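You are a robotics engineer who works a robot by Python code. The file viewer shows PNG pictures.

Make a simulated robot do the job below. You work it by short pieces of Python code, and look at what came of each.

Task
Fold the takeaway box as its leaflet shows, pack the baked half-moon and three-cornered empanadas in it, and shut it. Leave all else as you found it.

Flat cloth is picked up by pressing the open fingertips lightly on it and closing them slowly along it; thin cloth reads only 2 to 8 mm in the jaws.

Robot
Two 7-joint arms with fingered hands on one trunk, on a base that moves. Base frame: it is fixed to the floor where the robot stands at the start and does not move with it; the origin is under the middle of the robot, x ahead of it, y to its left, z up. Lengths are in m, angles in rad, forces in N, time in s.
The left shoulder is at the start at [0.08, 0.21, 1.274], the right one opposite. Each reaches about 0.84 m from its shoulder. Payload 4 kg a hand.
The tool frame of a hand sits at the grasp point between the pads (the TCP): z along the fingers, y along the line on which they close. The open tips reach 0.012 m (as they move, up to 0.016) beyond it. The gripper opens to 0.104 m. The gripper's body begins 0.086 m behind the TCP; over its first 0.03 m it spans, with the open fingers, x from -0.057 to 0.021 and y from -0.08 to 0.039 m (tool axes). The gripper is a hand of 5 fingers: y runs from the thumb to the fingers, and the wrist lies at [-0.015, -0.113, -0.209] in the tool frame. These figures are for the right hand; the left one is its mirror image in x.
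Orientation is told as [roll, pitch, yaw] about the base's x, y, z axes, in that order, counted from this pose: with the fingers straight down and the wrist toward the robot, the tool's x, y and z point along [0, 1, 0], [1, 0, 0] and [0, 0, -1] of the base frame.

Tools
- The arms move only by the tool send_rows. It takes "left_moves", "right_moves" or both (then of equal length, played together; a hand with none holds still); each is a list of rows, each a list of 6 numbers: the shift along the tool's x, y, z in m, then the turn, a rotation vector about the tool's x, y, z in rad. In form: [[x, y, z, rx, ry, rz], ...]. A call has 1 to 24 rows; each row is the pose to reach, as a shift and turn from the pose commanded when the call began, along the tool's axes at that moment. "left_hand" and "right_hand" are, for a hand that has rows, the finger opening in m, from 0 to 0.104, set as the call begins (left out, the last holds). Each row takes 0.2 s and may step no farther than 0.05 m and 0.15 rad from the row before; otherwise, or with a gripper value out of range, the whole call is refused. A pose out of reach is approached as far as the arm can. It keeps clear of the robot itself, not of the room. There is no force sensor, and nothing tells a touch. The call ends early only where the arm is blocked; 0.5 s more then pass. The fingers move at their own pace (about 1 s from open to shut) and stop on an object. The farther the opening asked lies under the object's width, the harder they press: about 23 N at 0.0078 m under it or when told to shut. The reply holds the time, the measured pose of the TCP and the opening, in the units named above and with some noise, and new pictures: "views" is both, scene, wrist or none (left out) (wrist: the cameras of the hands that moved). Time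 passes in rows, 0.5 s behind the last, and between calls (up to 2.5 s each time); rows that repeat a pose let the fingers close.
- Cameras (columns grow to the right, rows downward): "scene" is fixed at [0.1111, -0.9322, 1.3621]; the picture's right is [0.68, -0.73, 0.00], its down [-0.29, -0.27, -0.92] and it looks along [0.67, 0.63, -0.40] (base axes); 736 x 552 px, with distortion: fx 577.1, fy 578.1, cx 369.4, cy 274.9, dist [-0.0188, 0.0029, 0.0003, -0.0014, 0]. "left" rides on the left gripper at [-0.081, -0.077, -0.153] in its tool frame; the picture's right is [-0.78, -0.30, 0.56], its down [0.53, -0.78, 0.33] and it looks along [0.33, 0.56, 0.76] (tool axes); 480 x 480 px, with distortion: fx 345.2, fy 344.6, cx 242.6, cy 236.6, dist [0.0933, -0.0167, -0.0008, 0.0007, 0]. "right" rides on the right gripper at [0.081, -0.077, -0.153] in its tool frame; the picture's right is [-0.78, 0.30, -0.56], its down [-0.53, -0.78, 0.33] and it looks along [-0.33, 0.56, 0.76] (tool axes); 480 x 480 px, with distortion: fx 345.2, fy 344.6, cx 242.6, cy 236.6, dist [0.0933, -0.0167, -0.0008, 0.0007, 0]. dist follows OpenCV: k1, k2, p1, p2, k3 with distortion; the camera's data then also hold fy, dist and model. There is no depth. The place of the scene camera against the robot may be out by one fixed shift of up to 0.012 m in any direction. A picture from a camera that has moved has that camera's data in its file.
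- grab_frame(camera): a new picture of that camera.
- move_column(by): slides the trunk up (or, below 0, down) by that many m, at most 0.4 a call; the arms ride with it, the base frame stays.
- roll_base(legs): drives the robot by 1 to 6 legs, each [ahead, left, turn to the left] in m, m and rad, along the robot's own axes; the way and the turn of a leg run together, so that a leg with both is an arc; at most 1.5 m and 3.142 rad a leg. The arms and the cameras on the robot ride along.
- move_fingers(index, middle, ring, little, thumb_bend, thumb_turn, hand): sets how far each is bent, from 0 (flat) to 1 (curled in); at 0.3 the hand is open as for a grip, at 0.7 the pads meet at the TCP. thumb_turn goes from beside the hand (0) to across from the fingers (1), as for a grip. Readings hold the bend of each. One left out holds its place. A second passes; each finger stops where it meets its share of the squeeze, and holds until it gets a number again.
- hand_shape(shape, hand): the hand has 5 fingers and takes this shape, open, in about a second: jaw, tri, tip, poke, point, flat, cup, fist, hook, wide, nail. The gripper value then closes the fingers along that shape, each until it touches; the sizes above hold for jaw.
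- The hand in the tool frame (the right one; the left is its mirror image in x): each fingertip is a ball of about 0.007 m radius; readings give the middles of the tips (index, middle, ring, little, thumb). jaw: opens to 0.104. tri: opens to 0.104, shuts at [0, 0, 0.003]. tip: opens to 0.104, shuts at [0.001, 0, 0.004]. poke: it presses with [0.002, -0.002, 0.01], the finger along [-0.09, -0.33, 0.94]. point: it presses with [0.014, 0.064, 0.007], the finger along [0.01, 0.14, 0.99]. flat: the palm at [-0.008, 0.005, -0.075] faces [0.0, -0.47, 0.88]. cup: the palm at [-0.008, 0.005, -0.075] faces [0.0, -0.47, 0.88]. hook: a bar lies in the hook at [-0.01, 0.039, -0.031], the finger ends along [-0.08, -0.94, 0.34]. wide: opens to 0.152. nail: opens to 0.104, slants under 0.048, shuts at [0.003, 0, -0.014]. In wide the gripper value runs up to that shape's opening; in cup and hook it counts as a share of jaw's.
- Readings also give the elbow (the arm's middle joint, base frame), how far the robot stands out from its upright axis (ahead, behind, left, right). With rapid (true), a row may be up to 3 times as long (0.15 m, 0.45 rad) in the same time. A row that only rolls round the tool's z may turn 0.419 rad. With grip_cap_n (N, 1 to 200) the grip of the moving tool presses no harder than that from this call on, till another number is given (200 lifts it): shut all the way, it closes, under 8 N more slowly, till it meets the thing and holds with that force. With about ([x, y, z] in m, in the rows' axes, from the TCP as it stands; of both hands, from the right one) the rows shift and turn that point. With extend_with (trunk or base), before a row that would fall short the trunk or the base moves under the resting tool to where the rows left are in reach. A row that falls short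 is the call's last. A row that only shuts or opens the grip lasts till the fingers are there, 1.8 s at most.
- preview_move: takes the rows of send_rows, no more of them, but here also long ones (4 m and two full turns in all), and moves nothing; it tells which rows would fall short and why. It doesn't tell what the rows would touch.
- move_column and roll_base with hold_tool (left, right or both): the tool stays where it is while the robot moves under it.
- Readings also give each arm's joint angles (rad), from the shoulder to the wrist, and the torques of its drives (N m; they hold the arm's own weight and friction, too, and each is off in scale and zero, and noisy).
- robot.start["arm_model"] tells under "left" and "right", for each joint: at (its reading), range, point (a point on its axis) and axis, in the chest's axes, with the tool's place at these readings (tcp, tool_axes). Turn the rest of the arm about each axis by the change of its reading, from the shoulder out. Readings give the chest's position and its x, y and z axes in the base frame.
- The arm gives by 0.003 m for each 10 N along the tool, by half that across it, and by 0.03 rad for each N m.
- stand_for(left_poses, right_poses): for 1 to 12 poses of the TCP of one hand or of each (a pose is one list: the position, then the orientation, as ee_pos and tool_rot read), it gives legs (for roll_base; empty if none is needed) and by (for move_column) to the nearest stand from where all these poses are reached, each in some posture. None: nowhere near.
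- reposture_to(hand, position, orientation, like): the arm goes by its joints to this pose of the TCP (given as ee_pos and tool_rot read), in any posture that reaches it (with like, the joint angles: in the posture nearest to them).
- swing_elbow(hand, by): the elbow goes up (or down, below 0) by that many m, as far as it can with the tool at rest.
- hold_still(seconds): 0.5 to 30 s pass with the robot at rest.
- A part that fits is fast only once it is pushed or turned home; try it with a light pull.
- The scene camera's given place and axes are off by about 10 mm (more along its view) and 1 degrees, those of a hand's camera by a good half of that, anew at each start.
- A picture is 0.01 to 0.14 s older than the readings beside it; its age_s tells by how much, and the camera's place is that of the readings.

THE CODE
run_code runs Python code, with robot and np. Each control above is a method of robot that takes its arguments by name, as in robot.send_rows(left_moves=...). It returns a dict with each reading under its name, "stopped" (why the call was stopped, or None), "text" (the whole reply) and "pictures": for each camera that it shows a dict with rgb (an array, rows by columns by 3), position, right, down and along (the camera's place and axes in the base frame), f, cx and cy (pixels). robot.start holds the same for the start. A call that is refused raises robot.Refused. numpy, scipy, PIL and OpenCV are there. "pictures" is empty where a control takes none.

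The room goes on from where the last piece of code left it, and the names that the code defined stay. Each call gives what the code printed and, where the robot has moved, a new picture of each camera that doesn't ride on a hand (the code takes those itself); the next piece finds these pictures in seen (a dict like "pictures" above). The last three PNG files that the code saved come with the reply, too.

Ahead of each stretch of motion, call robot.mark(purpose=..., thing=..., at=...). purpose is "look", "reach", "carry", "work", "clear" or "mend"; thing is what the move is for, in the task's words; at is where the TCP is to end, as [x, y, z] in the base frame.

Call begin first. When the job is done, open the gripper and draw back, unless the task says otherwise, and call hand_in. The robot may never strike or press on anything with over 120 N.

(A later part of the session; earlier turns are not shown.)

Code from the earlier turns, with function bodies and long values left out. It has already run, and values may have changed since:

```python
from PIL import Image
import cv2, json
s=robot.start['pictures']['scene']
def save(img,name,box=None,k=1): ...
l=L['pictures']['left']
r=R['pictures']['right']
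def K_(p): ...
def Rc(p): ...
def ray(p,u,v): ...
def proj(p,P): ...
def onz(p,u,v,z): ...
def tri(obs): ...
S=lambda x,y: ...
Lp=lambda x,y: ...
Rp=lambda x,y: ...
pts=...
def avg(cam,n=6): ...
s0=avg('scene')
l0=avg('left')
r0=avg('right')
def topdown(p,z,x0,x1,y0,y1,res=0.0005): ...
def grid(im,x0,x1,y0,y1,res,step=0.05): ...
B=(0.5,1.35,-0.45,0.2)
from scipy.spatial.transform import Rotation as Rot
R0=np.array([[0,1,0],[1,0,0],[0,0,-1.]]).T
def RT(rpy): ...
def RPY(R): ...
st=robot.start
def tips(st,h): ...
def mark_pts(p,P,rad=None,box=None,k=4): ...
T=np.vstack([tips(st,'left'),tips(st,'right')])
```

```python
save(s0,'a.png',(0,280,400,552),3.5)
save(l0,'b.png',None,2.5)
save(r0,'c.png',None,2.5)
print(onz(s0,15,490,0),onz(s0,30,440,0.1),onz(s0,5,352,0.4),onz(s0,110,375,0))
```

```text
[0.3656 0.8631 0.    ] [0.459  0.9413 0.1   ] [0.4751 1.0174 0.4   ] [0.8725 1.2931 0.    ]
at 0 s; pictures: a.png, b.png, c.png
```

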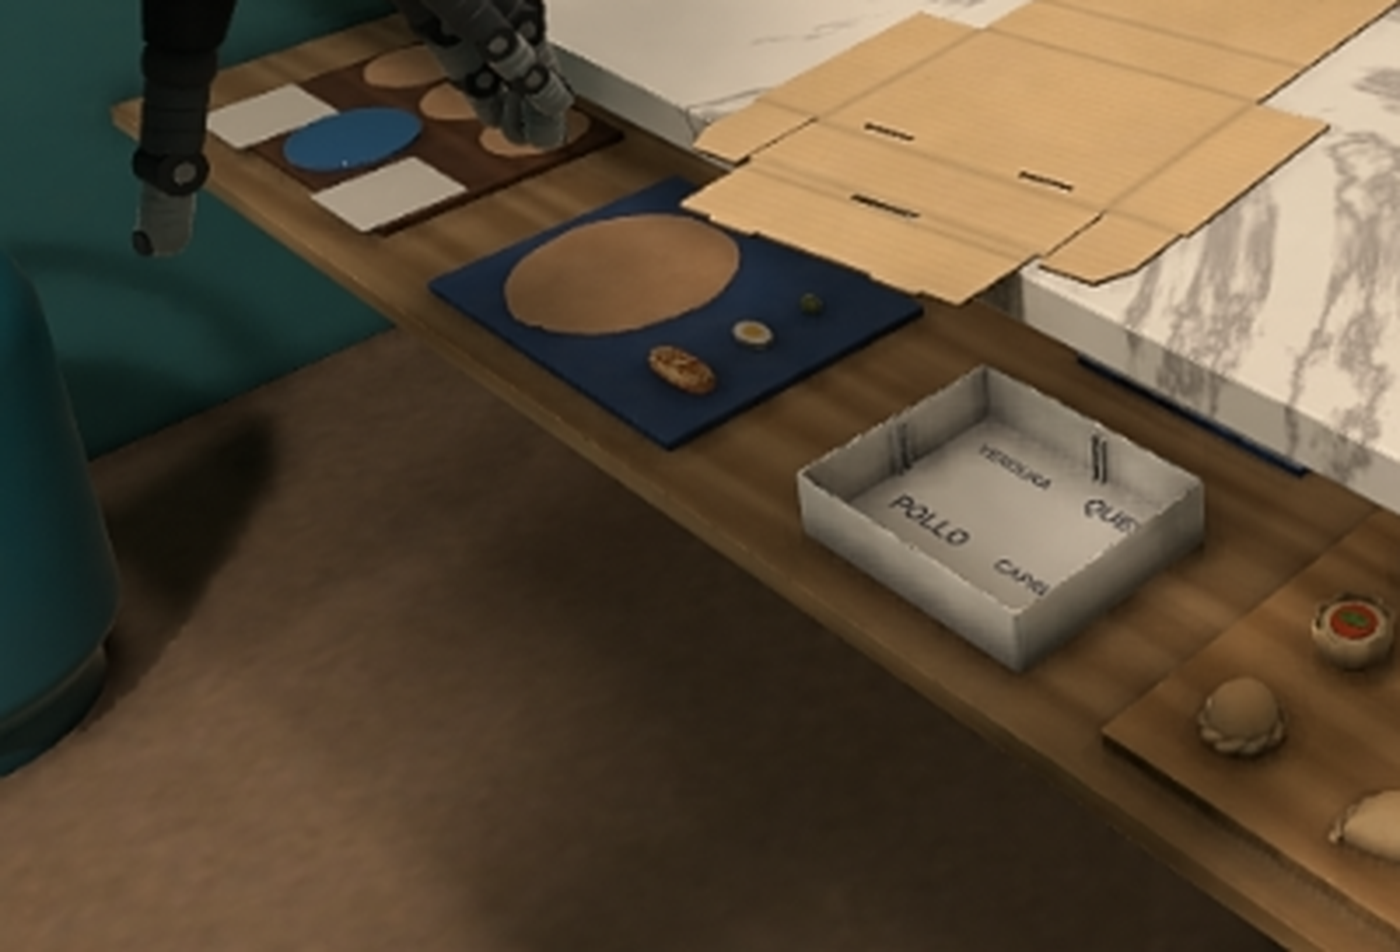

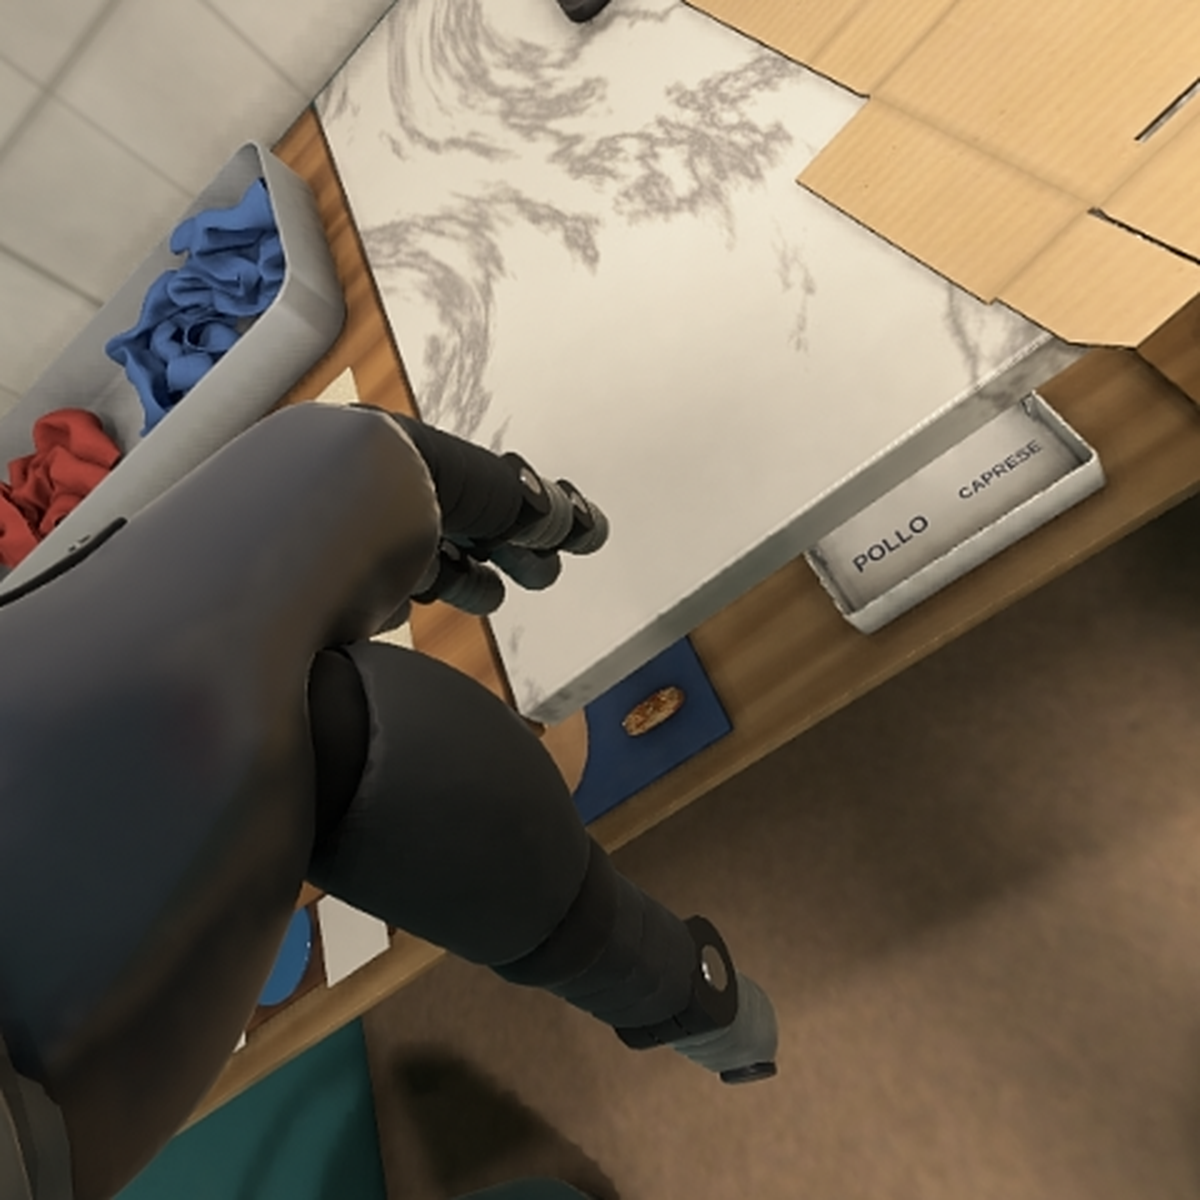

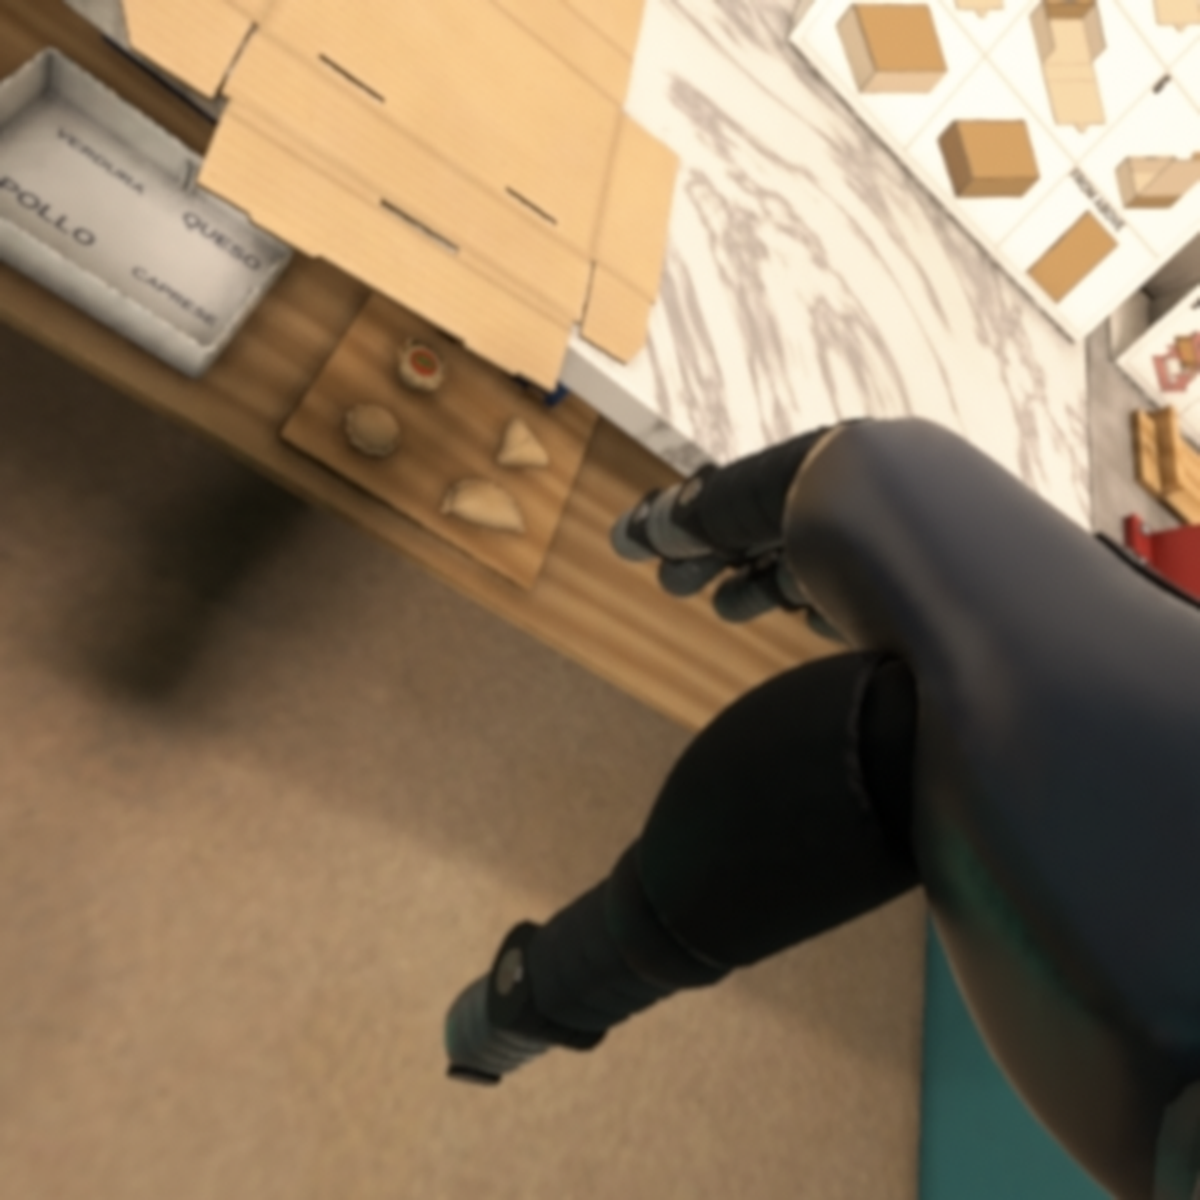

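```python
from scipy.optimize import least_squares
def corr(p,c):
    q=dict(p);R=Rc(p)
    q['position']=np.array(p['position'])+R.T@c[:3]
    R2=Rot.from_rotvec(c[3:]).as_matrix()@R
    q['right'],q['down'],q['along']=R2
    return q
S=lambda x,y:('s',170+x/4-0.5,200+y/4-0.5)
Lp=lambda x,y:('l',240+x/5-0.5,y/5-0.5)
Rp=lambda x,y:('r',20+x/5-0.5,y/5-0.5)
Sa=lambda x,y:('s',x/3.5-.5,280+y/3.5-.5)
Lb=lambda x,y:('l',x/2.5-.5,y/2.5-.5)
Rb=lambda x,y:('r',x/2.5-.5,y/2.5-.5)
flat={'baseFL':[S(252,457),Lp(990,420),Rp(412,50)],
'slotL_l':[S(308,464),Lp(1078,280),Rp(540,110)],
'slotL_r':[S(363,478),Rp(668,202)],
'slotR_l':[S(486,519),Rp(913,376)],
'slotR_r':[S(545,535),Rp(1013,446)],
'slotT_l':[S(294,545),Rp(663,402)],
'slotT_r':[S(370,567),Rp(817,499)],
'earL_tip':[S(113,488),Lp(1072,697),Rp(165,95)],
'baseBL':[S(443,353),Lp(540,192)],
'wallL_B':[S(372,334),Lp(393,360)],
'baseFR':[S(582,565),Rp(1088,520)],
'baseBR':[S(758,437),Rp(1145,212)],
'wallR_B':[S(838,464),Rp(1260,318)],
'innerL':[S(98,552),Rp(295,360)],
'innerR':[S(415,667),Rp(1008,782)],
'earR':[S(570,643),Rp(1155,728)],
'leafBL':[('s',468.5,282),Rb(792,38)],'leafBR':[('s',679.5,345),Rb(1078,342)],
'cntBL':[('s',339.5,207.7),Lb(313,103)]}
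free={'gboxFR':[Sa(1018,668),Lb(1107,482),Rb(200,378)],'gboxFL':[Sa(803,527),Lb(866,633)],'blueFR':[Sa(670,450),Lb(735,732)],'woodFL':[Sa(1104,738),Rb(282,436)]}
cams={'s':s0,'l':l0,'r':r0}
names=list(flat)+list(free);allp={**flat,**free}
X0=np.array([tri([(cams[c],u,v) for c,u,v in allp[n]])[0] for n in names])
Ts=tips(st,'right');Tl=tips(st,'left')
known=[('s',Ts[4],(285/6-.5,180+1003/6-.5),2.0),('s',Tl[0],(695/6-.5,180+268/6-.5),2.0),('s',Ts[1],(940/6-.5,180+825/6-.5),3.0),
 ('l',Tl[0],(160+290/4,160+205/4),5),('l',Tl[4],(160+545/4,160+1030/4),6),('r',Ts[0],(140+(1260-800)/4,160+215/4),5),('r',Ts[4],(140+(1010-800)/4,160+1025/4),6)]
def res(x):
    cc={k:corr(cams[k],x[6*i:6*i+6]) for i,k in enumerate('slr')};z0=x[18];X=x[19:].reshape(-1,3);o=[]
    o+=list(x[:3]/0.009)+list(x[3:6]/0.012)
    for i in(6,12): o+=list(x[i:i+3]/0.004)+list(x[i+3:i+6]/0.007)
    for n,P in zip(names,X):
        for c,u,v in allp[n]: o+=list((proj(cc[c],P)[0]-[u,v])/0.7)
        if n in flat: o.append((P[2]-z0+(0.002 if n[:3] in('lea','cnt') else 0))/0.001)
    for c,P,uv,sg in known: o+=list((proj(cc[c],P)[0]-uv)/sg)
    return np.array(o)
sol=least_squares(res,np.r_[np.zeros(18),0.845,X0.ravel()],loss='soft_l1')
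x=sol.x;print(x[:18].reshape(3,6),x[18],sol.cost)
cov=np.linalg.inv(sol.jac.T@sol.jac);print('sd z',cov[18,18]**.5)
for n,P in zip(names,x[19:].reshape(-1,3)):print(n,P)
CAL={'scene':x[:6],'left':x[6:12],'right':x[12:18]};Z0=x[18]
print(res(x)[-14:])
```

```text
[[-0.0105 -0.0026  0.0255 -0.0037 -0.0025 -0.0047]
 [-0.0035  0.0001  0.0001  0.0088  0.007  -0.0042]
 [ 0.0044 -0.0003 -0.0041 -0.0001 -0.0095  0.014 ]] 0.8511567006717784 15.9050877484949
sd z 0.002963400230149161
baseFL [ 0.6648 -0.0421  0.8515]
slotL_l [ 0.6797 -0.0676  0.8515]
slotL_r [ 0.6868 -0.1003  0.8513]
slotR_l [ 0.7015 -0.1718  0.8511]
slotR_r [ 0.7084 -0.2044  0.8513]
slotT_l [ 0.628  -0.1281  0.8513]
slotT_r [ 0.6379 -0.1694  0.8512]
earL_tip [ 0.6027 -0.0201  0.8505]
baseBL [ 0.8038 -0.0149  0.8512]
wallL_B [0.7927 0.0322 0.851 ]
baseFR [ 0.7049 -0.2335  0.8511]
baseBR [ 0.8462 -0.2031  0.8504]
wallR_B [ 0.8497 -0.253   0.8508]
innerL [ 0.5647 -0.0703  0.8514]
innerR [ 0.6008 -0.2479  0.8513]
earR [ 0.6559 -0.2794  0.8509]
leafBL [ 1.0979 -0.2907  0.85  ]
leafBR [ 1.1215 -0.7112  0.8491]
cntBL [1.3022 0.3167 0.8491]
gboxFR [ 0.7682 -0.0509  0.4067]
gboxFL [0.7583 0.18   0.4055]
blueFR [0.7421 0.3397 0.4017]
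woodFL [ 0.7692 -0.135   0.4001]
[ 0.2367 -0.347  -0.775  -0.0225 -2.3908 -0.3905 -0.1607  0.0818 -0.2039 -0.1734 -0.0201  0.5579  0.4356 -0.5364]
at 0 s; pictures: none, as the robot has not moved
```

```python
def C(p,cam): return corr(p,CAL[cam])
def sample(p,P):
    sh=P.shape[:-1];P=P.reshape(-1,3)
    Q=(P-p['position'])@Rc(p).T; x=Q[:,0]/Q[:,2];y=Q[:,1]/Q[:,2];k1,k2,p1,p2,k3=p['dist'];r2=x*x+y*y
    f=1+k1*r2+k2*r2*r2; xd=x*f+2*p1*x*y+p2*(r2+2*x*x); yd=y*f+p1*(r2+2*y*y)+2*p2*x*y
    u=xd*p['f']+p['cx'];v=yd*p['fy']+p['cy'];u[(Q[:,2]<0)|(r2>1.6)]=-10
    return cv2.remap(p['rgb'],u.reshape(sh).astype(np.float32),v.reshape(sh).astype(np.float32),cv2.INTER_CUBIC)
BOX=dict(o=np.array([0.68485,-0.1378,0.8512]),th=np.radians(11.7))
def BR(): return Rot.from_euler('z',BOX['th']).as_matrix()
def W(u,v,w=0): return BOX['o']+BR()@np.array([u,v,w])
def toB(P): return (np.array(P)-BOX['o'])@BR()
def boxview(p,u0,u1,v0,v1,w=0,res=0.0004,step=0.02):
    U,V=np.meshgrid(np.arange(u1,u0,-res),np.arange(v1,v0,-res),indexing='ij')
    P=np.stack([U,V,np.full(U.shape,w)],-1)@BR().T+BOX['o']
    return grid(sample(p,P),u0,u1,v0,v1,res,step)
save(boxview(C(s0,'scene'),-0.13,0.38,-0.17,0.17,res=0.0004),'a.png')
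save(boxview(C(r0,'right'),-0.13,0.22,-0.17,0.17,res=0.0003),'b.png')
save(boxview(C(l0,'left'),-0.13,0.3,0.0,0.2,res=0.0003),'c.png')
```

```text
at 0 s; pictures: a.png, b.png, c.png
```

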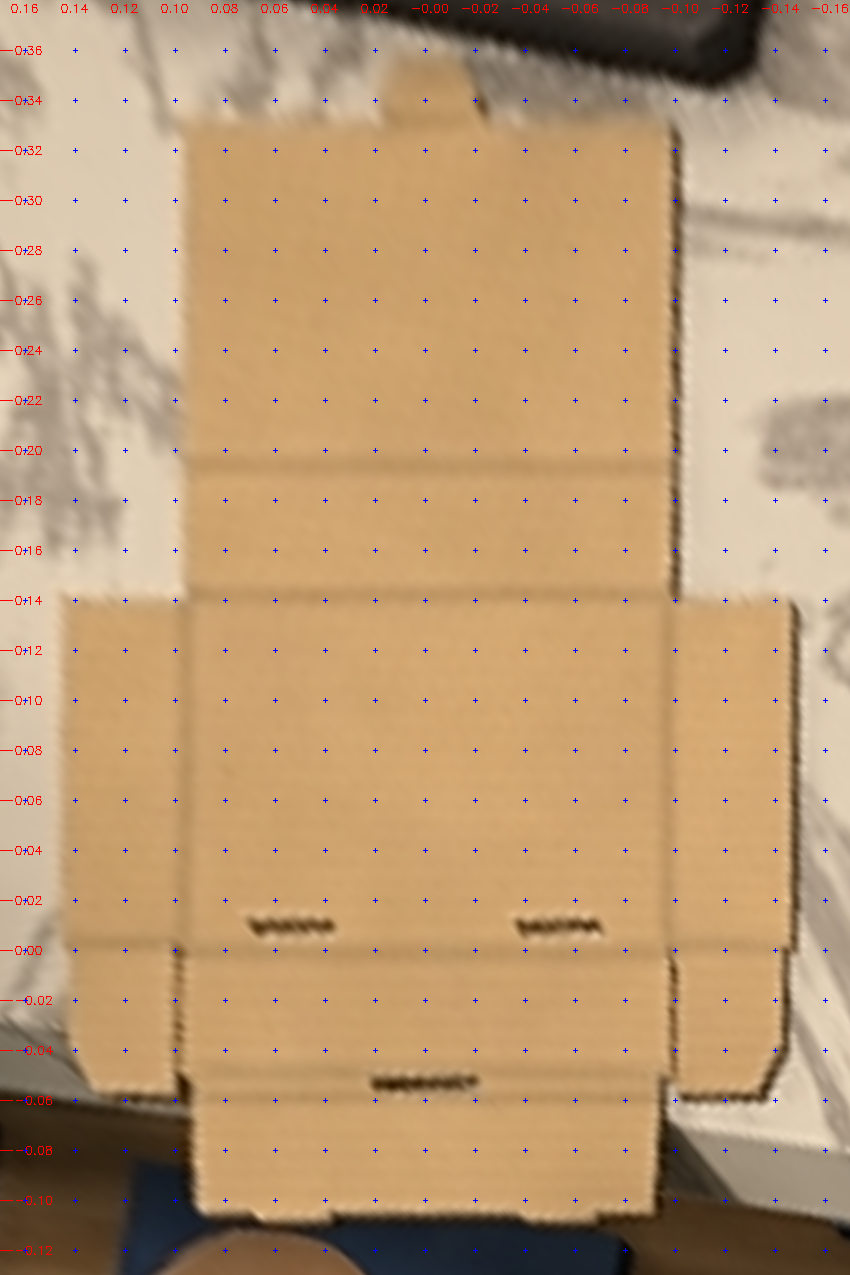

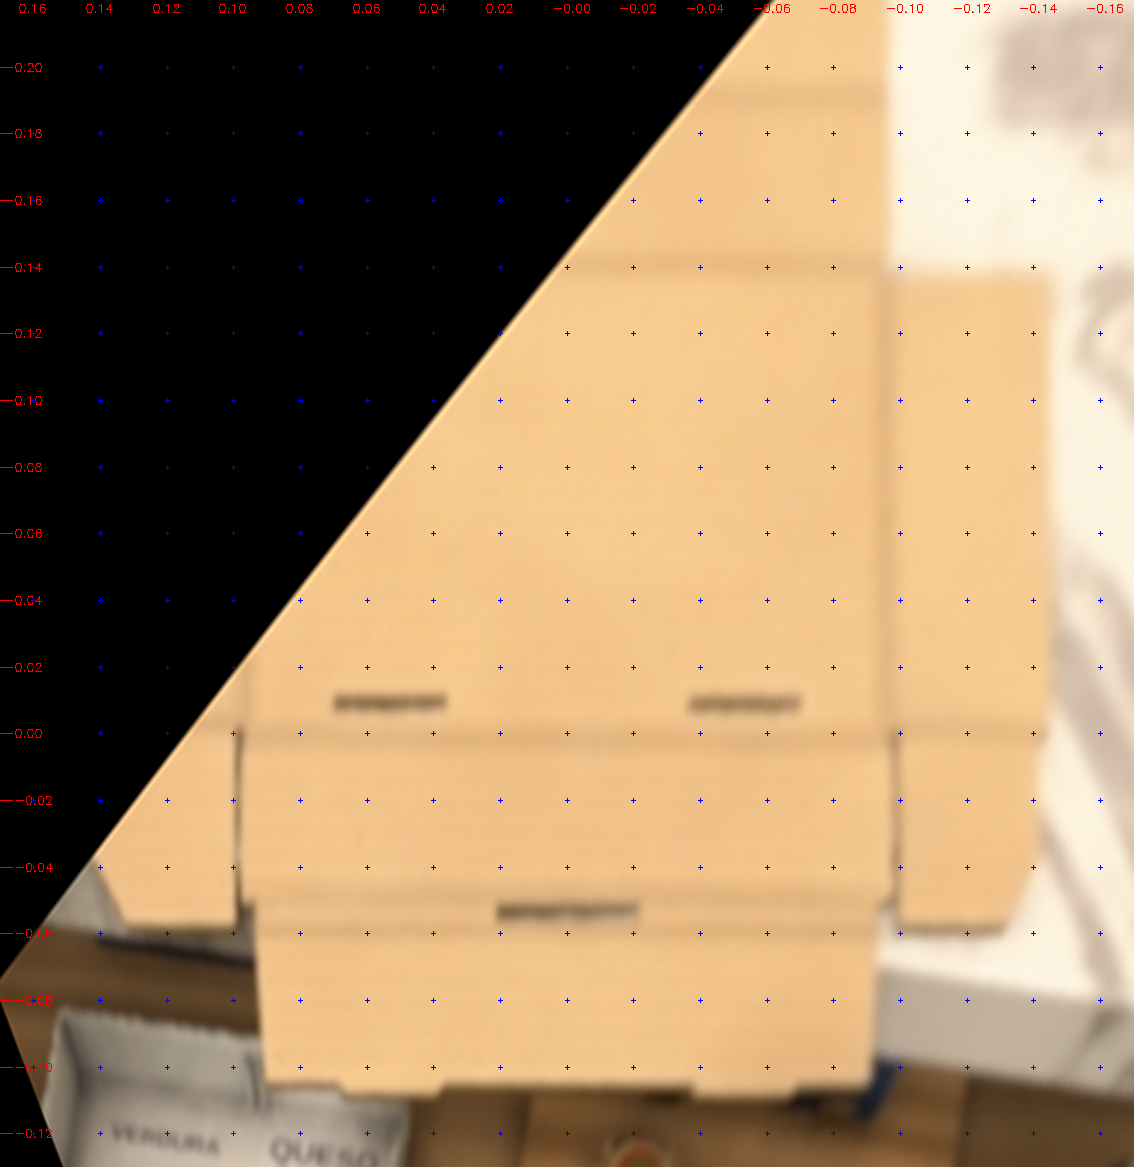

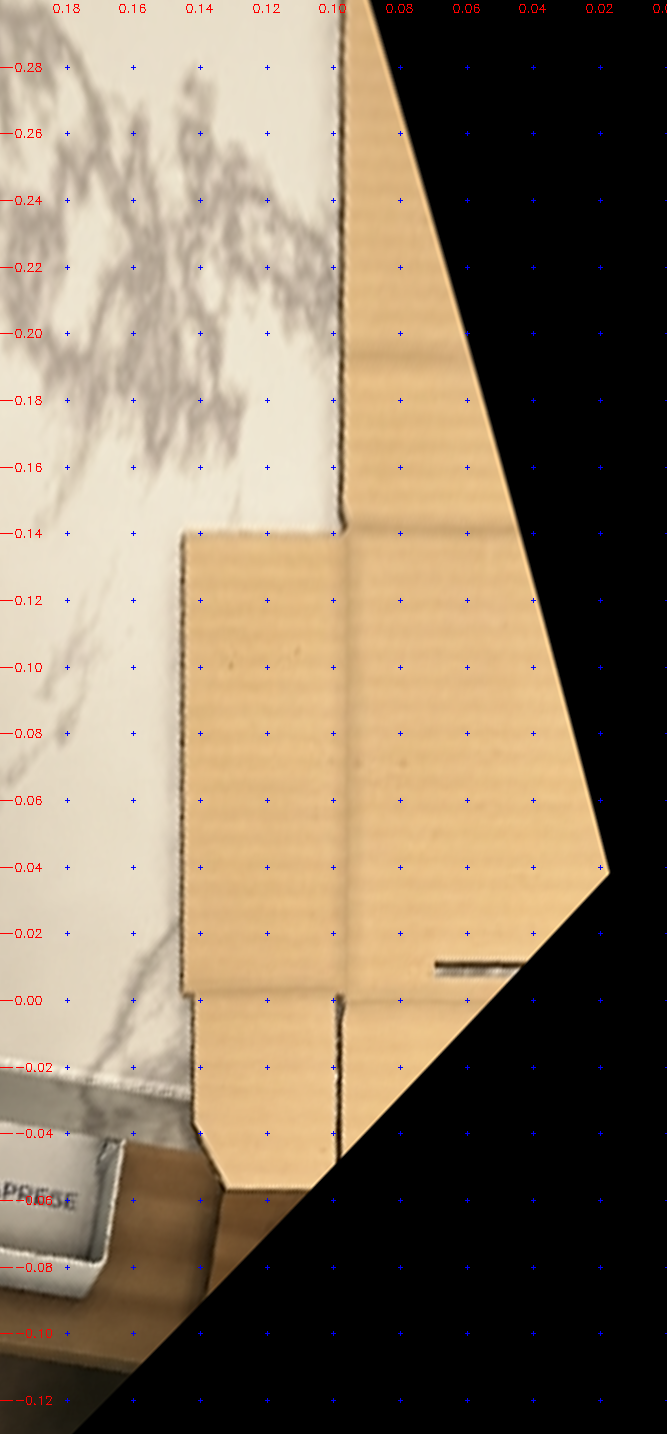

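```python
sc=C(s0,'scene')
for uv in [(163,296),(197.5,312),(294,356),(602,508)]: print(onz(sc,*uv,0.85))
lc=C(l0,'left')
for uv in [(525/2.5,712/2.5),(240+755/5,775/5),(240+900/5,675/5)]: print('L',onz(lc,uv[0]-.5,uv[1]-.5,0.85))
rc=C(r0,'right')
for uv in [(20+1040/5,672/5),(20+1310/5,890/5)]: print('R',onz(rc,uv[0]-.5,uv[1]-.5,0.85))
ps=[robot.grab_frame(camera='left')['pictures']['left'] for _ in range(4)]
print([p['position'] for p in ps])
AM=robot.start['arm_model']
def fk(h,q,chest=None,full=False):
    m=AM[h];R=np.eye(3);t=np.zeros(3);pts=[]
    for a,p,d in zip(m['axis'],m['point'],np.array(q)-m['at']):
        a=np.array(a);p=np.array(p);pts.append((R@p+t,R@a))
        Ri=Rot.from_rotvec(a/np.linalg.norm(a)*d).as_matrix(); t=R@(p-Ri@p)+t; R=R@Ri
    P=R@np.array(m['tcp'])+t; Rt=R@np.array(m['tool_axes']).T
    if chest is not None:
        c,A=chest;P=c+A@P;Rt=A@Rt;pts=[(c+A@p,A@a) for p,a in pts]
    return (P,Rt,pts) if full else (P,Rt)
def chest_of(st): return np.array(st['chest position']),np.array(st['chest axes']).T
def ik(h,P,R,chest,q0,wq=0.003):
    lo,hi=np.array(AM[h]['range']).T
    def f(q):
        p,r=fk(h,q,chest); return np.r_[(p-P)*3,Rot.from_matrix(r@R.T).as_rotvec(),wq*(q-q0)]
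    so=least_squares(f,np.clip(q0,lo+.03,hi-.03),bounds=(lo+.02,hi-.02))
    return so.x,np.linalg.norm(so.fun[:6])
print(fk('left',st['left_joint angles'],chest_of(st))[0])
def YP(yaw,pitch=0,roll=0): # degrees; pitch<0 lifts the fingers forward
    return Rot.from_euler('ZYX',np.radians([yaw,pitch,roll])).as_matrix()@R0
for bx in(0.12,0.2):
  ch=(np.array([bx,-0.14,1.274]),np.eye(3))
  for h,P,R in [('left',(0.7,-0.14,0.86),YP(-45)),('left',(0.76,-0.13,0.86),YP(-35)),('right',(0.56,-0.36,0.83),YP(60)),('right',(0.57,-0.3,0.88),YP(60)),('left',(0.45,-0.14,0.83),YP(0)),('left',(0.63,-0.14,0.87),YP(0)),('right',(0.72,-0.19,0.86),YP(80))]:
    q,e=ik(h,np.array(P),R,ch,np.array(st[h+'_joint angles']));print(bx,h,P,q.round(2),round(e,3),fk(h,q,ch,True)[2][3][0])
```

```text
[0.6164 0.1328 0.85  ]
[0.6249 0.0164 0.85  ]
[ 0.6457 -0.2462  0.85  ]
[ 0.6673 -0.7625  0.85  ]
L [0.6164 0.279  0.85  ]
L [0.627  0.0269 0.85  ]
L [ 0.6276 -0.003   0.85  ]
R [ 0.6434 -0.2421  0.85  ]
R [ 0.6458 -0.3453  0.85  ]
[array([0.4095, 0.0605, 1.1765]), array([0.4095, 0.0605, 1.1765]), array([0.4095, 0.0605, 1.1765]), array([0.4095, 0.0605, 1.1765])]
[0.4855 0.1406 1.0248]
0.12 left (0.7, -0.14, 0.86) [-0.2   0.6  -0.12  1.08  0.38 -1.11 -0.53] 0.0 [0.349  0.0423 1.016 ]
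0.12 left (0.76, -0.13, 0.86) [-0.22  0.77 -0.08  0.82  0.3  -0.98 -0.41] 0.0 [0.3877 0.0303 1.0447]
0.12 right (0.56, -0.36, 0.83) [ 0.13  0.22  0.27  1.5   0.58 -1.61 -1.39] 0.0 [ 0.2455 -0.3507  0.9775]
0.12 right (0.57, -0.3, 0.88) [ 0.01  0.25  0.19  1.63  0.56 -1.64 -1.14] 0.0 [ 0.2529 -0.3468  0.9788]
0.12 left (0.45, -0.14, 0.83) [-0.43 -0.13 -0.47  1.82 -0.56 -1.3   0.92] 0.0 [0.1494 0.1027 0.9792]
0.12 left (0.63, -0.14, 0.87) [-0.36  0.37 -0.26  1.45 -0.28 -1.28  0.63] 0.0 [0.2846 0.0432 0.9877]
0.12 right (0.72, -0.19, 0.86) [-0.15  0.88  0.19  0.63  0.49 -1.39 -1.44] 0.0 [ 0.4145 -0.313   1.0694]
0.2 left (0.7, -0.14, 0.86) [-0.18  0.35 -0.2   1.44  0.33 -1.19 -0.43] 0.0 [0.3624 0.0588 0.986 ]
0.2 left (0.76, -0.13, 0.86) [-0.19  0.49 -0.17  1.24  0.25 -1.11 -0.29] 0.0 [0.4012 0.0496 1.001 ]
0.2 right (0.56, -0.36, 0.83) [ 0.11 -0.03  0.33  1.75  0.65 -1.64 -1.42] 0.0 [ 0.2508 -0.3401  0.975 ]
0.2 right (0.57, -0.3, 0.88) [ 0.   -0.01  0.22  1.91  0.62 -1.65 -1.14] 0.0 [ 0.255  -0.3454  0.9745]
0.2 left (0.45, -0.14, 0.83) [-0.54 -0.31 -0.57  1.92 -0.74 -1.35  1.11] 0.0 [0.192  0.1347 0.9933]
0.2 left (0.63, -0.14, 0.87) [-0.38  0.16 -0.34  1.7  -0.37 -1.37  0.72] 0.0 [0.3082 0.0653 0.9752]
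0.2 right (0.72, -0.19, 0.86) [-0.16  0.57  0.1   1.13  0.57 -1.53 -1.3 ] 0.0 [ 0.4208 -0.324   1.0111]
at 0 s; pictures: none, as the robot has not moved
```

```python
from scipy.spatial.transform import Slerp
from scipy.interpolate import PchipInterpolator
CMD={};ST={};VIEWS=[]
def upd(o):
    ST.update({k:v for k,v in o.items() if k not in('pictures',)})
    if o.get('stopped'): print('STOPPED:',o['stopped'])
    return o
def sync(hs=('left','right')):
    for h in hs: CMD[h]=(np.array(ST[h+'_ee_pos']),RT(ST[h+'_tool_rot']))
def rep(hs=('left','right')):
    for h in hs:
        P=np.array(ST[h+'_ee_pos']);R=RT(ST[h+'_tool_rot'])
        print(h,'pos',P,'box',toB(P),'err mm',((P-CMD[h][0])*1e3).round(1),'rot err',Rot.from_matrix(R@CMD[h][1].T).as_rotvec().round(3),'w',ST[h+'_width'],'\n   bend',ST[h+'_bend'],'q',ST[h+'_joint angles'],'tq',ST[h+'_joint torques'])
def path(h,wps,speed=0.03,wspeed=0.12,start=None):
    """wps: (P,R[,speed]) -> list of poses, smooth through the points"""
    P0,Rs=start or CMD[h];Ps=[P0];Rr=[Rs];T=[0]
    for w in wps:
        sp=w[2] if len(w)>2 else speed
        R=Rr[-1] if w[1] is None else w[1]
        d=max(np.linalg.norm(np.array(w[0])-Ps[-1])/sp,Rot.from_matrix(R@Rr[-1].T).magnitude()/wspeed,0.3)
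        Ps.append(np.array(w[0],float));Rr.append(R);T.append(T[-1]+d)
    T=np.array(T);n=int(np.ceil(T[-1]-1e-6))
    f=PchipInterpolator(T,np.array(Ps),axis=0);sl=Slerp(T,Rot.from_matrix(np.array(Rr)))
    while True:
        ts=np.linspace(0,T[-1],n+1);PP=f(ts);RR=sl(np.minimum(ts,T[-1]))
        if np.linalg.norm(np.diff(PP,axis=0),axis=1).max()<0.048 and (RR[1:]*RR[:-1].inv()).magnitude().max()<0.145: break
        n+=1
    return [(PP[i],RR[i].as_matrix()) for i in range(1,n+1)]
def rows_of(h,poses):
    P0,Rs=CMD[h]
    return [[float(x) for x in np.r_[Rs.T@(P-P0),Rot.from_matrix(Rs.T@R).as_rotvec()]] for P,R in poses]
def pad(a,n): return a+[a[-1]]*(n-len(a))
def preview(left=None,right=None):
    for h,p in(('left',left),('right',right)):
        if p:
            k=int(np.ceil(len(p)/24));pp=p[::-1][::k][::-1]
            print(h,len(p),robot.preview_move(**{h+'_moves':rows_of(h,pp)})['text'])
def go(left=None,right=None,lw=None,rw=None,views=None,**kw):
    n=max(len(left or []),len(right or []));pl={}
    if left: pl['left']=pad(left,n)
    if right: pl['right']=pad(right,n)
    for i in range(0,n,24):
        a={h+'_moves':rows_of(h,p[i:i+24]) for h,p in pl.items()}
        if i==0:
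            if lw is not None:a['left_hand']=lw
            if rw is not None:a['right_hand']=rw
        if views and i+24>=n:a['views']=views
        o=upd(robot.send_rows(**a,**kw))
        for h,p in pl.items(): CMD[h]=p[i:i+24][-1]
        if o['stopped']:
            print(o['text']);rep(list(pl));sync(list(pl));return o
    return o
def look(cams=('left','right'),n=3):
    out={}
    for c in cams:
        p=avg(c,n);p['cam']=c;VIEWS.append(p);out[c]=p
    return out
def show2(v,name='hands.png',k=1.6): save(np.hstack([v['left']['rgb'],v['right']['rgb']]),name,k=k)
robot.mark(purpose='reach',thing='takeaway box',at=[0.687,0.002,1.024])
o=upd(robot.roll_base(legs=[[0.2,-0.14,0.0]]));print(o['text']);sync()
v1=look();show2(v1)
```

```text
clock: 2.4
left_ee_pos: [0.6896, 0.0025, 1.0245]
left_tool_rot: [0.001, 0.001, 0.003]
left_width: 0.1037
left_shape: jaw
left_bend: [0.3, 0.3, 0.3, 0.3, 0.3, 0.97]
left_fingertips: [[-0.0061, 0.0584, 0.0028], [0.0111, 0.0591, 0.0036], [0.0283, 0.0603, -0.0003], [0.0442, 0.0582, -0.0195], [-0.0002, -0.0594, 0.0017]]
left_joint angles: [-0.096, 0.457, -0.103, 1.967, -0.079, -1.787, 0.161]
left_joint torques: [-0.47, 8.39, 0.52, 3.94, -0.2, 0.84, 0.03]
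left_elbow: [0.3988, 0.0603, 0.9939]
right_ee_pos: [0.5494, -0.393, 1.0252]
right_tool_rot: [-0.002, 0.002, 0.004]
right_width: 0.1037
right_shape: jaw
right_bend: [0.3, 0.3, 0.3, 0.3, 0.3, 0.97]
right_fingertips: [[0.006, 0.0582, 0.0037], [-0.0108, 0.0588, 0.0043], [-0.0283, 0.0599, 0.0003], [-0.0426, 0.0566, -0.0189], [-0.0003, -0.0587, 0.0021]]
right_joint angles: [0.079, 0.12, 0.293, 2.452, 0.204, -1.951, -0.241]
right_joint torques: [-0.16, 4.31, 0.73, 4.06, 0.3, 1.02, -0.05]
right_elbow: [0.3016, -0.347, 0.9716]
trunk travel left (down, up): [-0.649, 0.191]
robot x, y, heading: [0.2058, -0.1433, 0.004]
stands out: [0.563, 0.27, 0.28, 0.315]
chest position: [0.2049, -0.1407, 1.2744]
chest axes: [[1.0, 0.0039, -0.002], [-0.0039, 1.0, 0.0003], [0.002, -0.0003, 1.0]]
at 2 s; pictures: scene, hands.png
```

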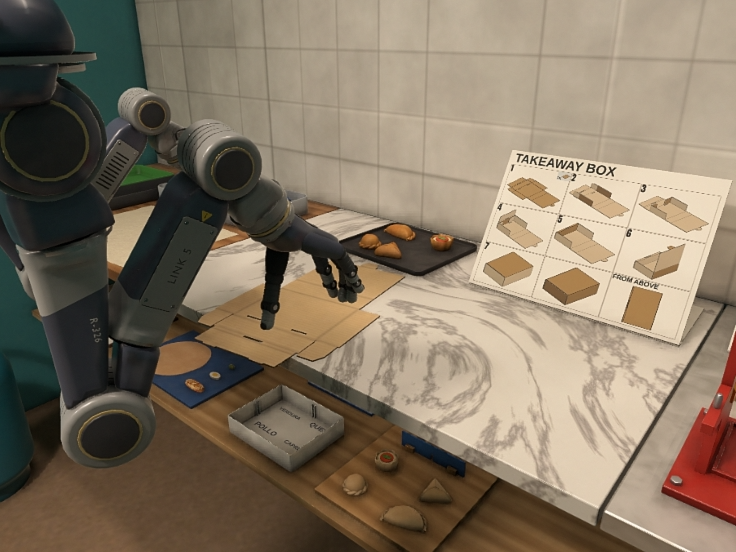

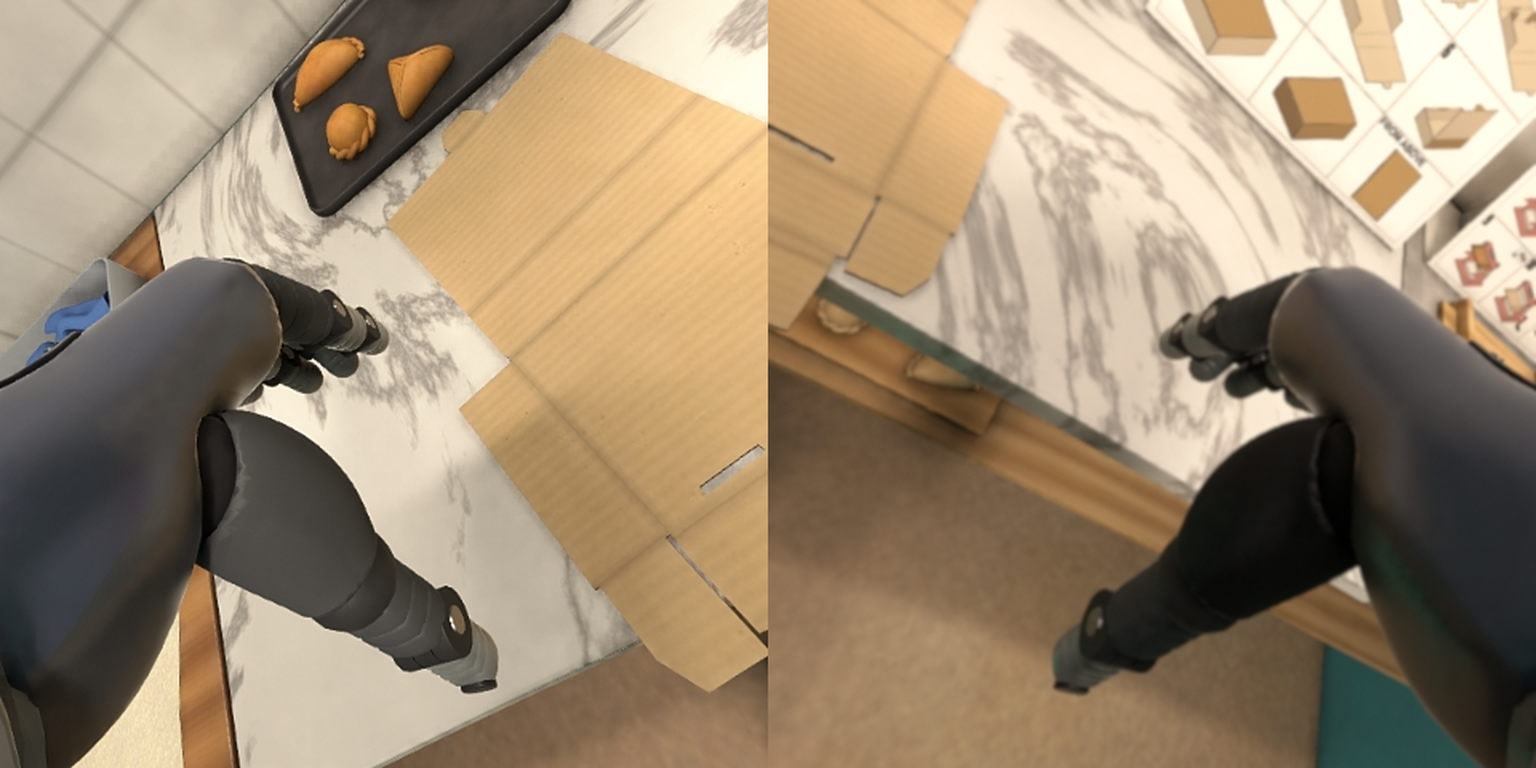

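```python
s0['cam']='scene';l0['cam']='left';r0['cam']='right'
if not any(v is s0 for v in VIEWS): VIEWS[:0]=[s0,l0,r0]
GX=np.arange(0.62,1.32,0.001);GY=np.arange(-0.72,0.32,0.001)
def rectm(p):
    q=C(p,p['cam']);X,Y=np.meshgrid(GX,GY,indexing='ij')
    im=sample(q,np.stack([X,Y,np.full(X.shape,Z0-0.002)],-1)).astype(np.float32)
    g=im.mean(2);sat=(im.max(2)-im.min(2))/(im.max(2)+1)
    ok=(g>85)&(sat<0.27)&(X>0.64-0.05*Y)&(X<1.29-0.05*Y)&~((Y<-0.24)&(X>1.08))
    g=cv2.GaussianBlur(g,(0,0),1.8)-cv2.GaussianBlur(g,(0,0),8)
    return g,cv2.erode(ok.astype(np.uint8),np.ones((7,7),np.uint8)),q
def match(A,B,hw=22,sr=12):
    ga,ma,qa=A;gb,mb,qb=B;out=[];m=(ma&mb)
    for i in range(hw+sr,len(GX)-hw-sr,22):
        for j in range(hw+sr,len(GY)-hw-sr,22):
            if m[i-hw:i+hw+1,j-hw:j+hw+1].mean()<0.995: continue
            t=ga[i-hw:i+hw+1,j-hw:j+hw+1]
            if t.std()<2.5: continue
            c=cv2.matchTemplate(gb[i-hw-sr:i+hw+sr+1,j-hw-sr:j+hw+sr+1],t,cv2.TM_CCOEFF_NORMED)
            a,b=np.unravel_index(c.argmax(),c.shape)
            if c[a,b]<0.8 or min(a,b)<1 or max(a,b)>2*sr-1: continue
            Hh=np.array([[c[a+1,b]+c[a-1,b]-2*c[a,b],(c[a+1,b+1]+c[a-1,b-1]-c[a+1,b-1]-c[a-1,b+1])/4],[0,c[a,b+1]+c[a,b-1]-2*c[a,b]]]);Hh[1,0]=Hh[0,1]
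            if np.linalg.eigvalsh(Hh).max()>-0.008: continue
            d=-np.linalg.solve(Hh,[(c[a+1,b]-c[a-1,b])/2,(c[a,b+1]-c[a,b-1])/2])
            Pa=np.array([GX[i],GY[j],Z0-.002]);Pb=Pa+np.array([a-sr+d[0],b-sr+d[1],0])*0.001
            out.append(np.r_[proj(qa,Pa)[0],proj(qb,Pb)[0]])
    return np.array(out)
MATCH={}
def allmatch(idx):
    Rm={i:rectm(VIEWS[i]) for i in idx}
    for a in idx:
        for b in idx:
            if a<b and (a,b) not in MATCH: MATCH[(a,b)]=match(Rm[a],Rm[b])
    print({k:len(v) for k,v in MATCH.items() if len(v)})
def und(p,uv):
    x=cv2.undistortPoints(np.array(uv,float).reshape(-1,1,2),K_(p),np.array(p['dist'],float))[:,0];return np.c_[x,np.ones(len(x))]
def plane(q,xn,z):
    d=xn@Rc(q);return q['position']+d*((z-q['position'][2])/d[:,2])[:,None]
EXTRA=[]
def calib(zprior=None):
    global Z0
    pre={k:(und(VIEWS[k[0]],m[:,:2]),und(VIEWS[k[1]],m[:,2:])) for k,m in MATCH.items() if len(m)}
    idx=sorted({i for k in pre for i in k}|{0,1,2});cn=['scene','left','right']
    def f(x):
        o=[x[:3]/0.012,x[3:6]/0.012,x[6:9]/0.004,x[9:12]/0.007,x[12:15]/0.004,x[15:18]/0.007];z=x[18];q={}
        for n,i in enumerate(idx):
            e=x[19+6*n:25+6*n];p=VIEWS[i];k=cn.index(p['cam'])
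            q[i]=corr(p,x[6*k:6*k+6]+e);o+= [e[:3]/0.0006,e[3:]/0.0015] if k else [e*1e5]
        for (a,b),(xa,xb) in pre.items():
            w=min(1,(12/len(xa))**.5)
            o.append(((plane(q[a],xa,z-.002)-plane(q[b],xb,z-.002))[:,:2]/0.0006*w).ravel())
        cc={'s':q[0],'l':q[1],'r':q[2]}
        for n,ob in flat.items():
            Ps=np.array([onz(cc[c],u,v,z) for c,u,v in ob]);o.append(((Ps-Ps.mean(0))[:,:2]/0.0012).ravel())
        for c,P,uv,sg in known: o.append((proj(cc[c],P)[0]-uv)/sg)
        for cam,p,P,uv,sg in EXTRA:
            k=cn.index(cam);o.append((proj(corr(p,x[6*k:6*k+6]),P)[0]-uv)/sg)
        if zprior: o.append([(z-zprior[0])/zprior[1]])
        return np.concatenate(o)
    so=least_squares(f,np.r_[CAL['scene'],CAL['left'],CAL['right'],Z0,np.zeros(6*len(idx))],loss='soft_l1',x_scale=0.001)
    x=so.x;cov=np.linalg.pinv(so.jac.T@so.jac)
    print(x[:18].reshape(3,6),'z',x[18],'+-',cov[18,18]**.5,'cost',so.cost,len(so.fun));print('sd',np.sqrt(np.diag(cov))[:18].reshape(3,6))
    for k,c in enumerate(cn): CAL[c]=x[6*k:6*k+6]
    Z0=x[18]
allmatch(range(len(VIEWS)));calib()
BOX['o'][2]=Z0
save(boxview(C(v1['left'],'left'),-0.08,0.38,-0.13,0.17,res=0.0003),'c.png')
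save(v1['left'],'a.png',(160,0,330,140),7)
```

```text
{(0, 1): 75, (0, 2): 113, (0, 3): 12, (0, 4): 98, (1, 3): 22, (2, 4): 80}
[[-0.0134 -0.0001  0.0251 -0.0062 -0.0069 -0.0049]
 [-0.0044  0.0003 -0.0015  0.0064  0.0066 -0.0029]
 [ 0.0025 -0.0001 -0.0065  0.0013 -0.0138  0.0094]] z 0.8510448798838108 +- 0.0018979122412927458 cost 67.42321894027664 944
sd [[0.0032 0.0021 0.0039 0.0014 0.0028 0.0014]
 [0.0016 0.0015 0.0021 0.003  0.0027 0.0025]
 [0.0018 0.0015 0.002  0.0024 0.0026 0.0024]]
at 2 s; pictures: c.png, a.png
```

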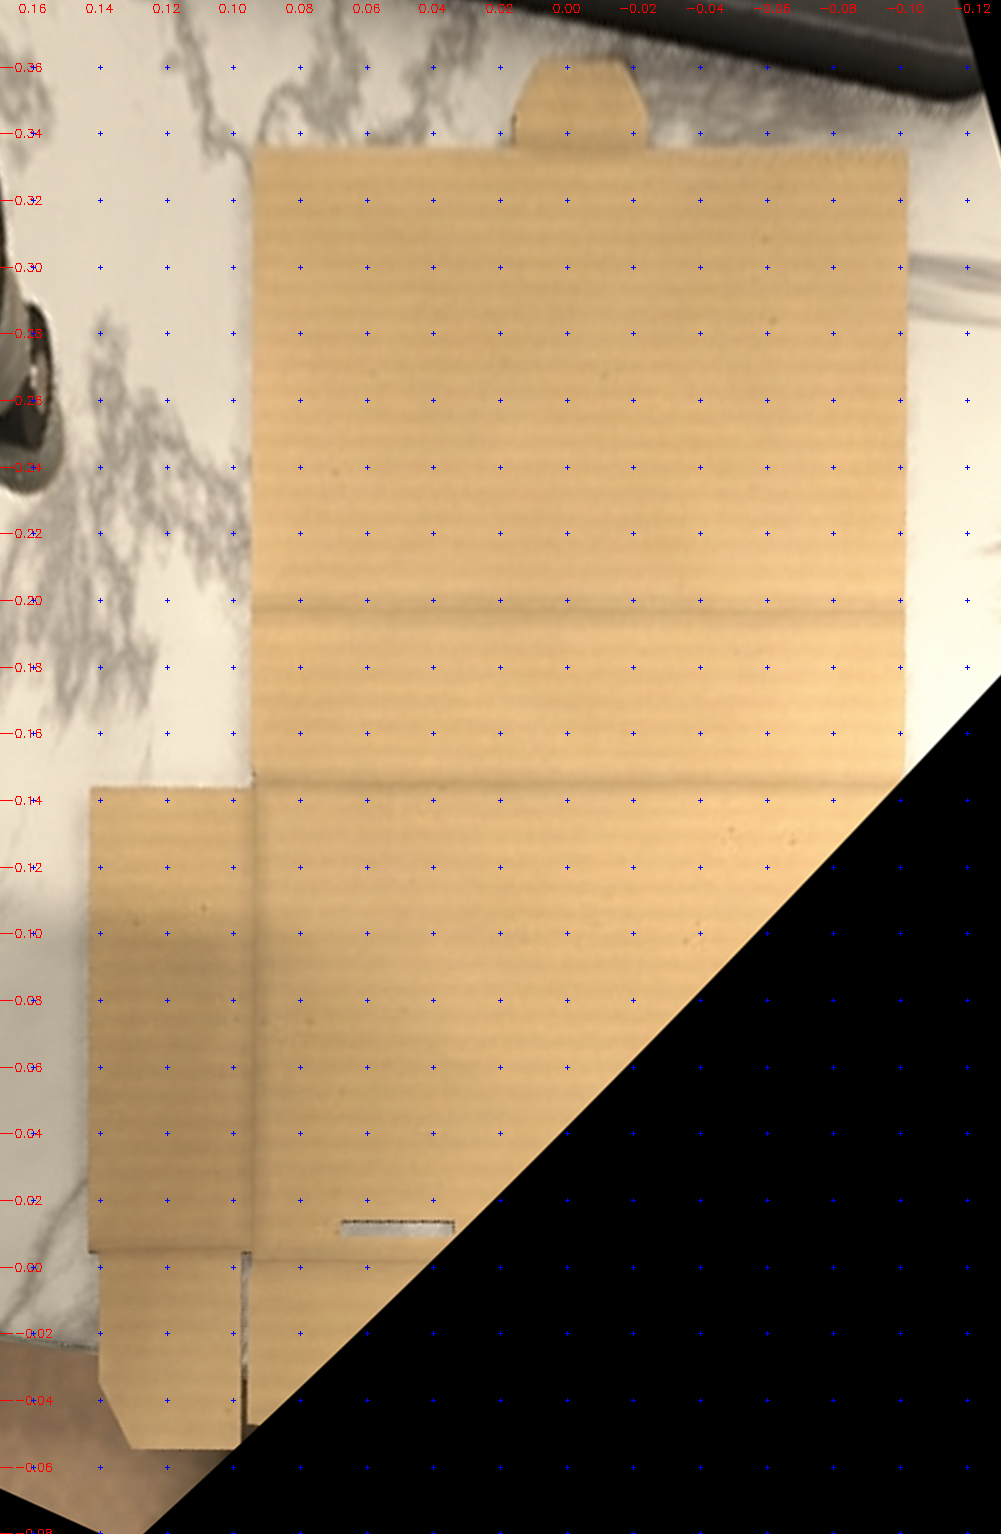

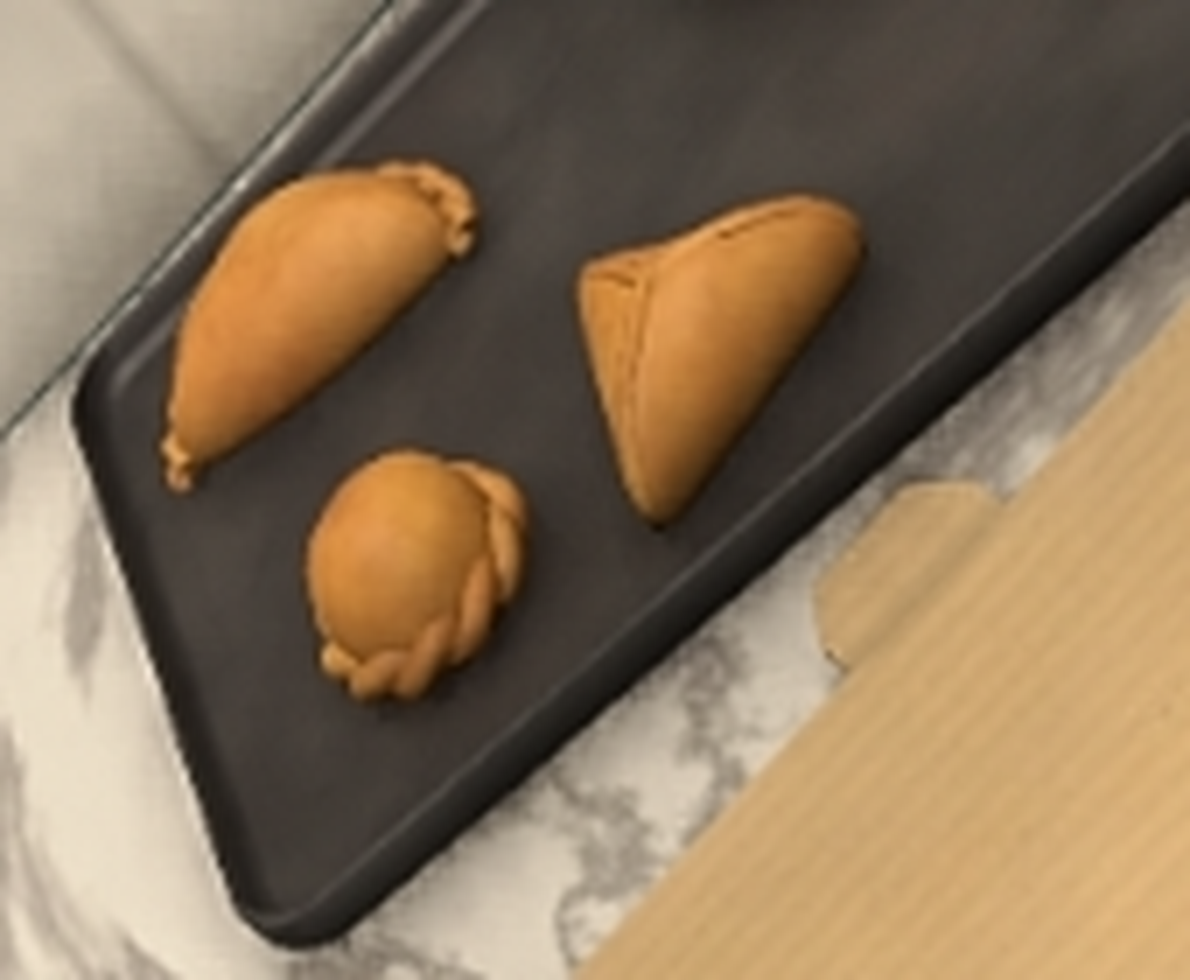

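```python
BOX['o']=W(0.002,-0.002,0);BOX['th']=np.radians(11.4)
def BY(yaw,pitch=0,roll=0): return YP(np.degrees(BOX['th'])+yaw,pitch,roll)
tg=W(0.085,0.0,0.028)
pl=path('left',[(W(0.08,0.03,0.09),BY(-35)),(tg,BY(-45),0.02)])
preview(left=pl)
robot.mark(purpose='reach',thing='takeaway box',at=list(tg))
o=go(left=pl,lw=0.06);rep(['left']);print(toB(tips(ST,'left')))
v=look(['left']);save(v['left'],'a.png',k=2)
```

```text
left 9 every row is in reach
left fingertips at the last pose, as now bent (base frame): [[0.815, -0.16, 0.876], [0.825, -0.146, 0.875], [0.835, -0.132, 0.879], [0.841, -0.118, 0.898], [0.721, -0.09, 0.877]]
left pos [ 0.7693 -0.1216  0.8795] box [0.084  0.0012 0.0285] err mm [-1.2  1.   0.5] rot err [-0.007  0.001  0.003] w 0.0594 
   bend [0.47, 0.47, 0.47, 0.48, 0.47, 1.0] q [-0.164, 0.51, -0.185, 1.297, 0.253, -1.168, -0.253] tq [0.03, 11.15, 0.81, 5.93, 0.14, 0.84, 0.03]
[[ 0.1058 -0.0284  0.0236]
 [ 0.1179 -0.017   0.0242]
 [ 0.1298 -0.0063  0.0277]
 [ 0.1395  0.0057  0.0391]
 [ 0.0568  0.0266  0.025 ]]
at 5 s; pictures: scene, a.png
```

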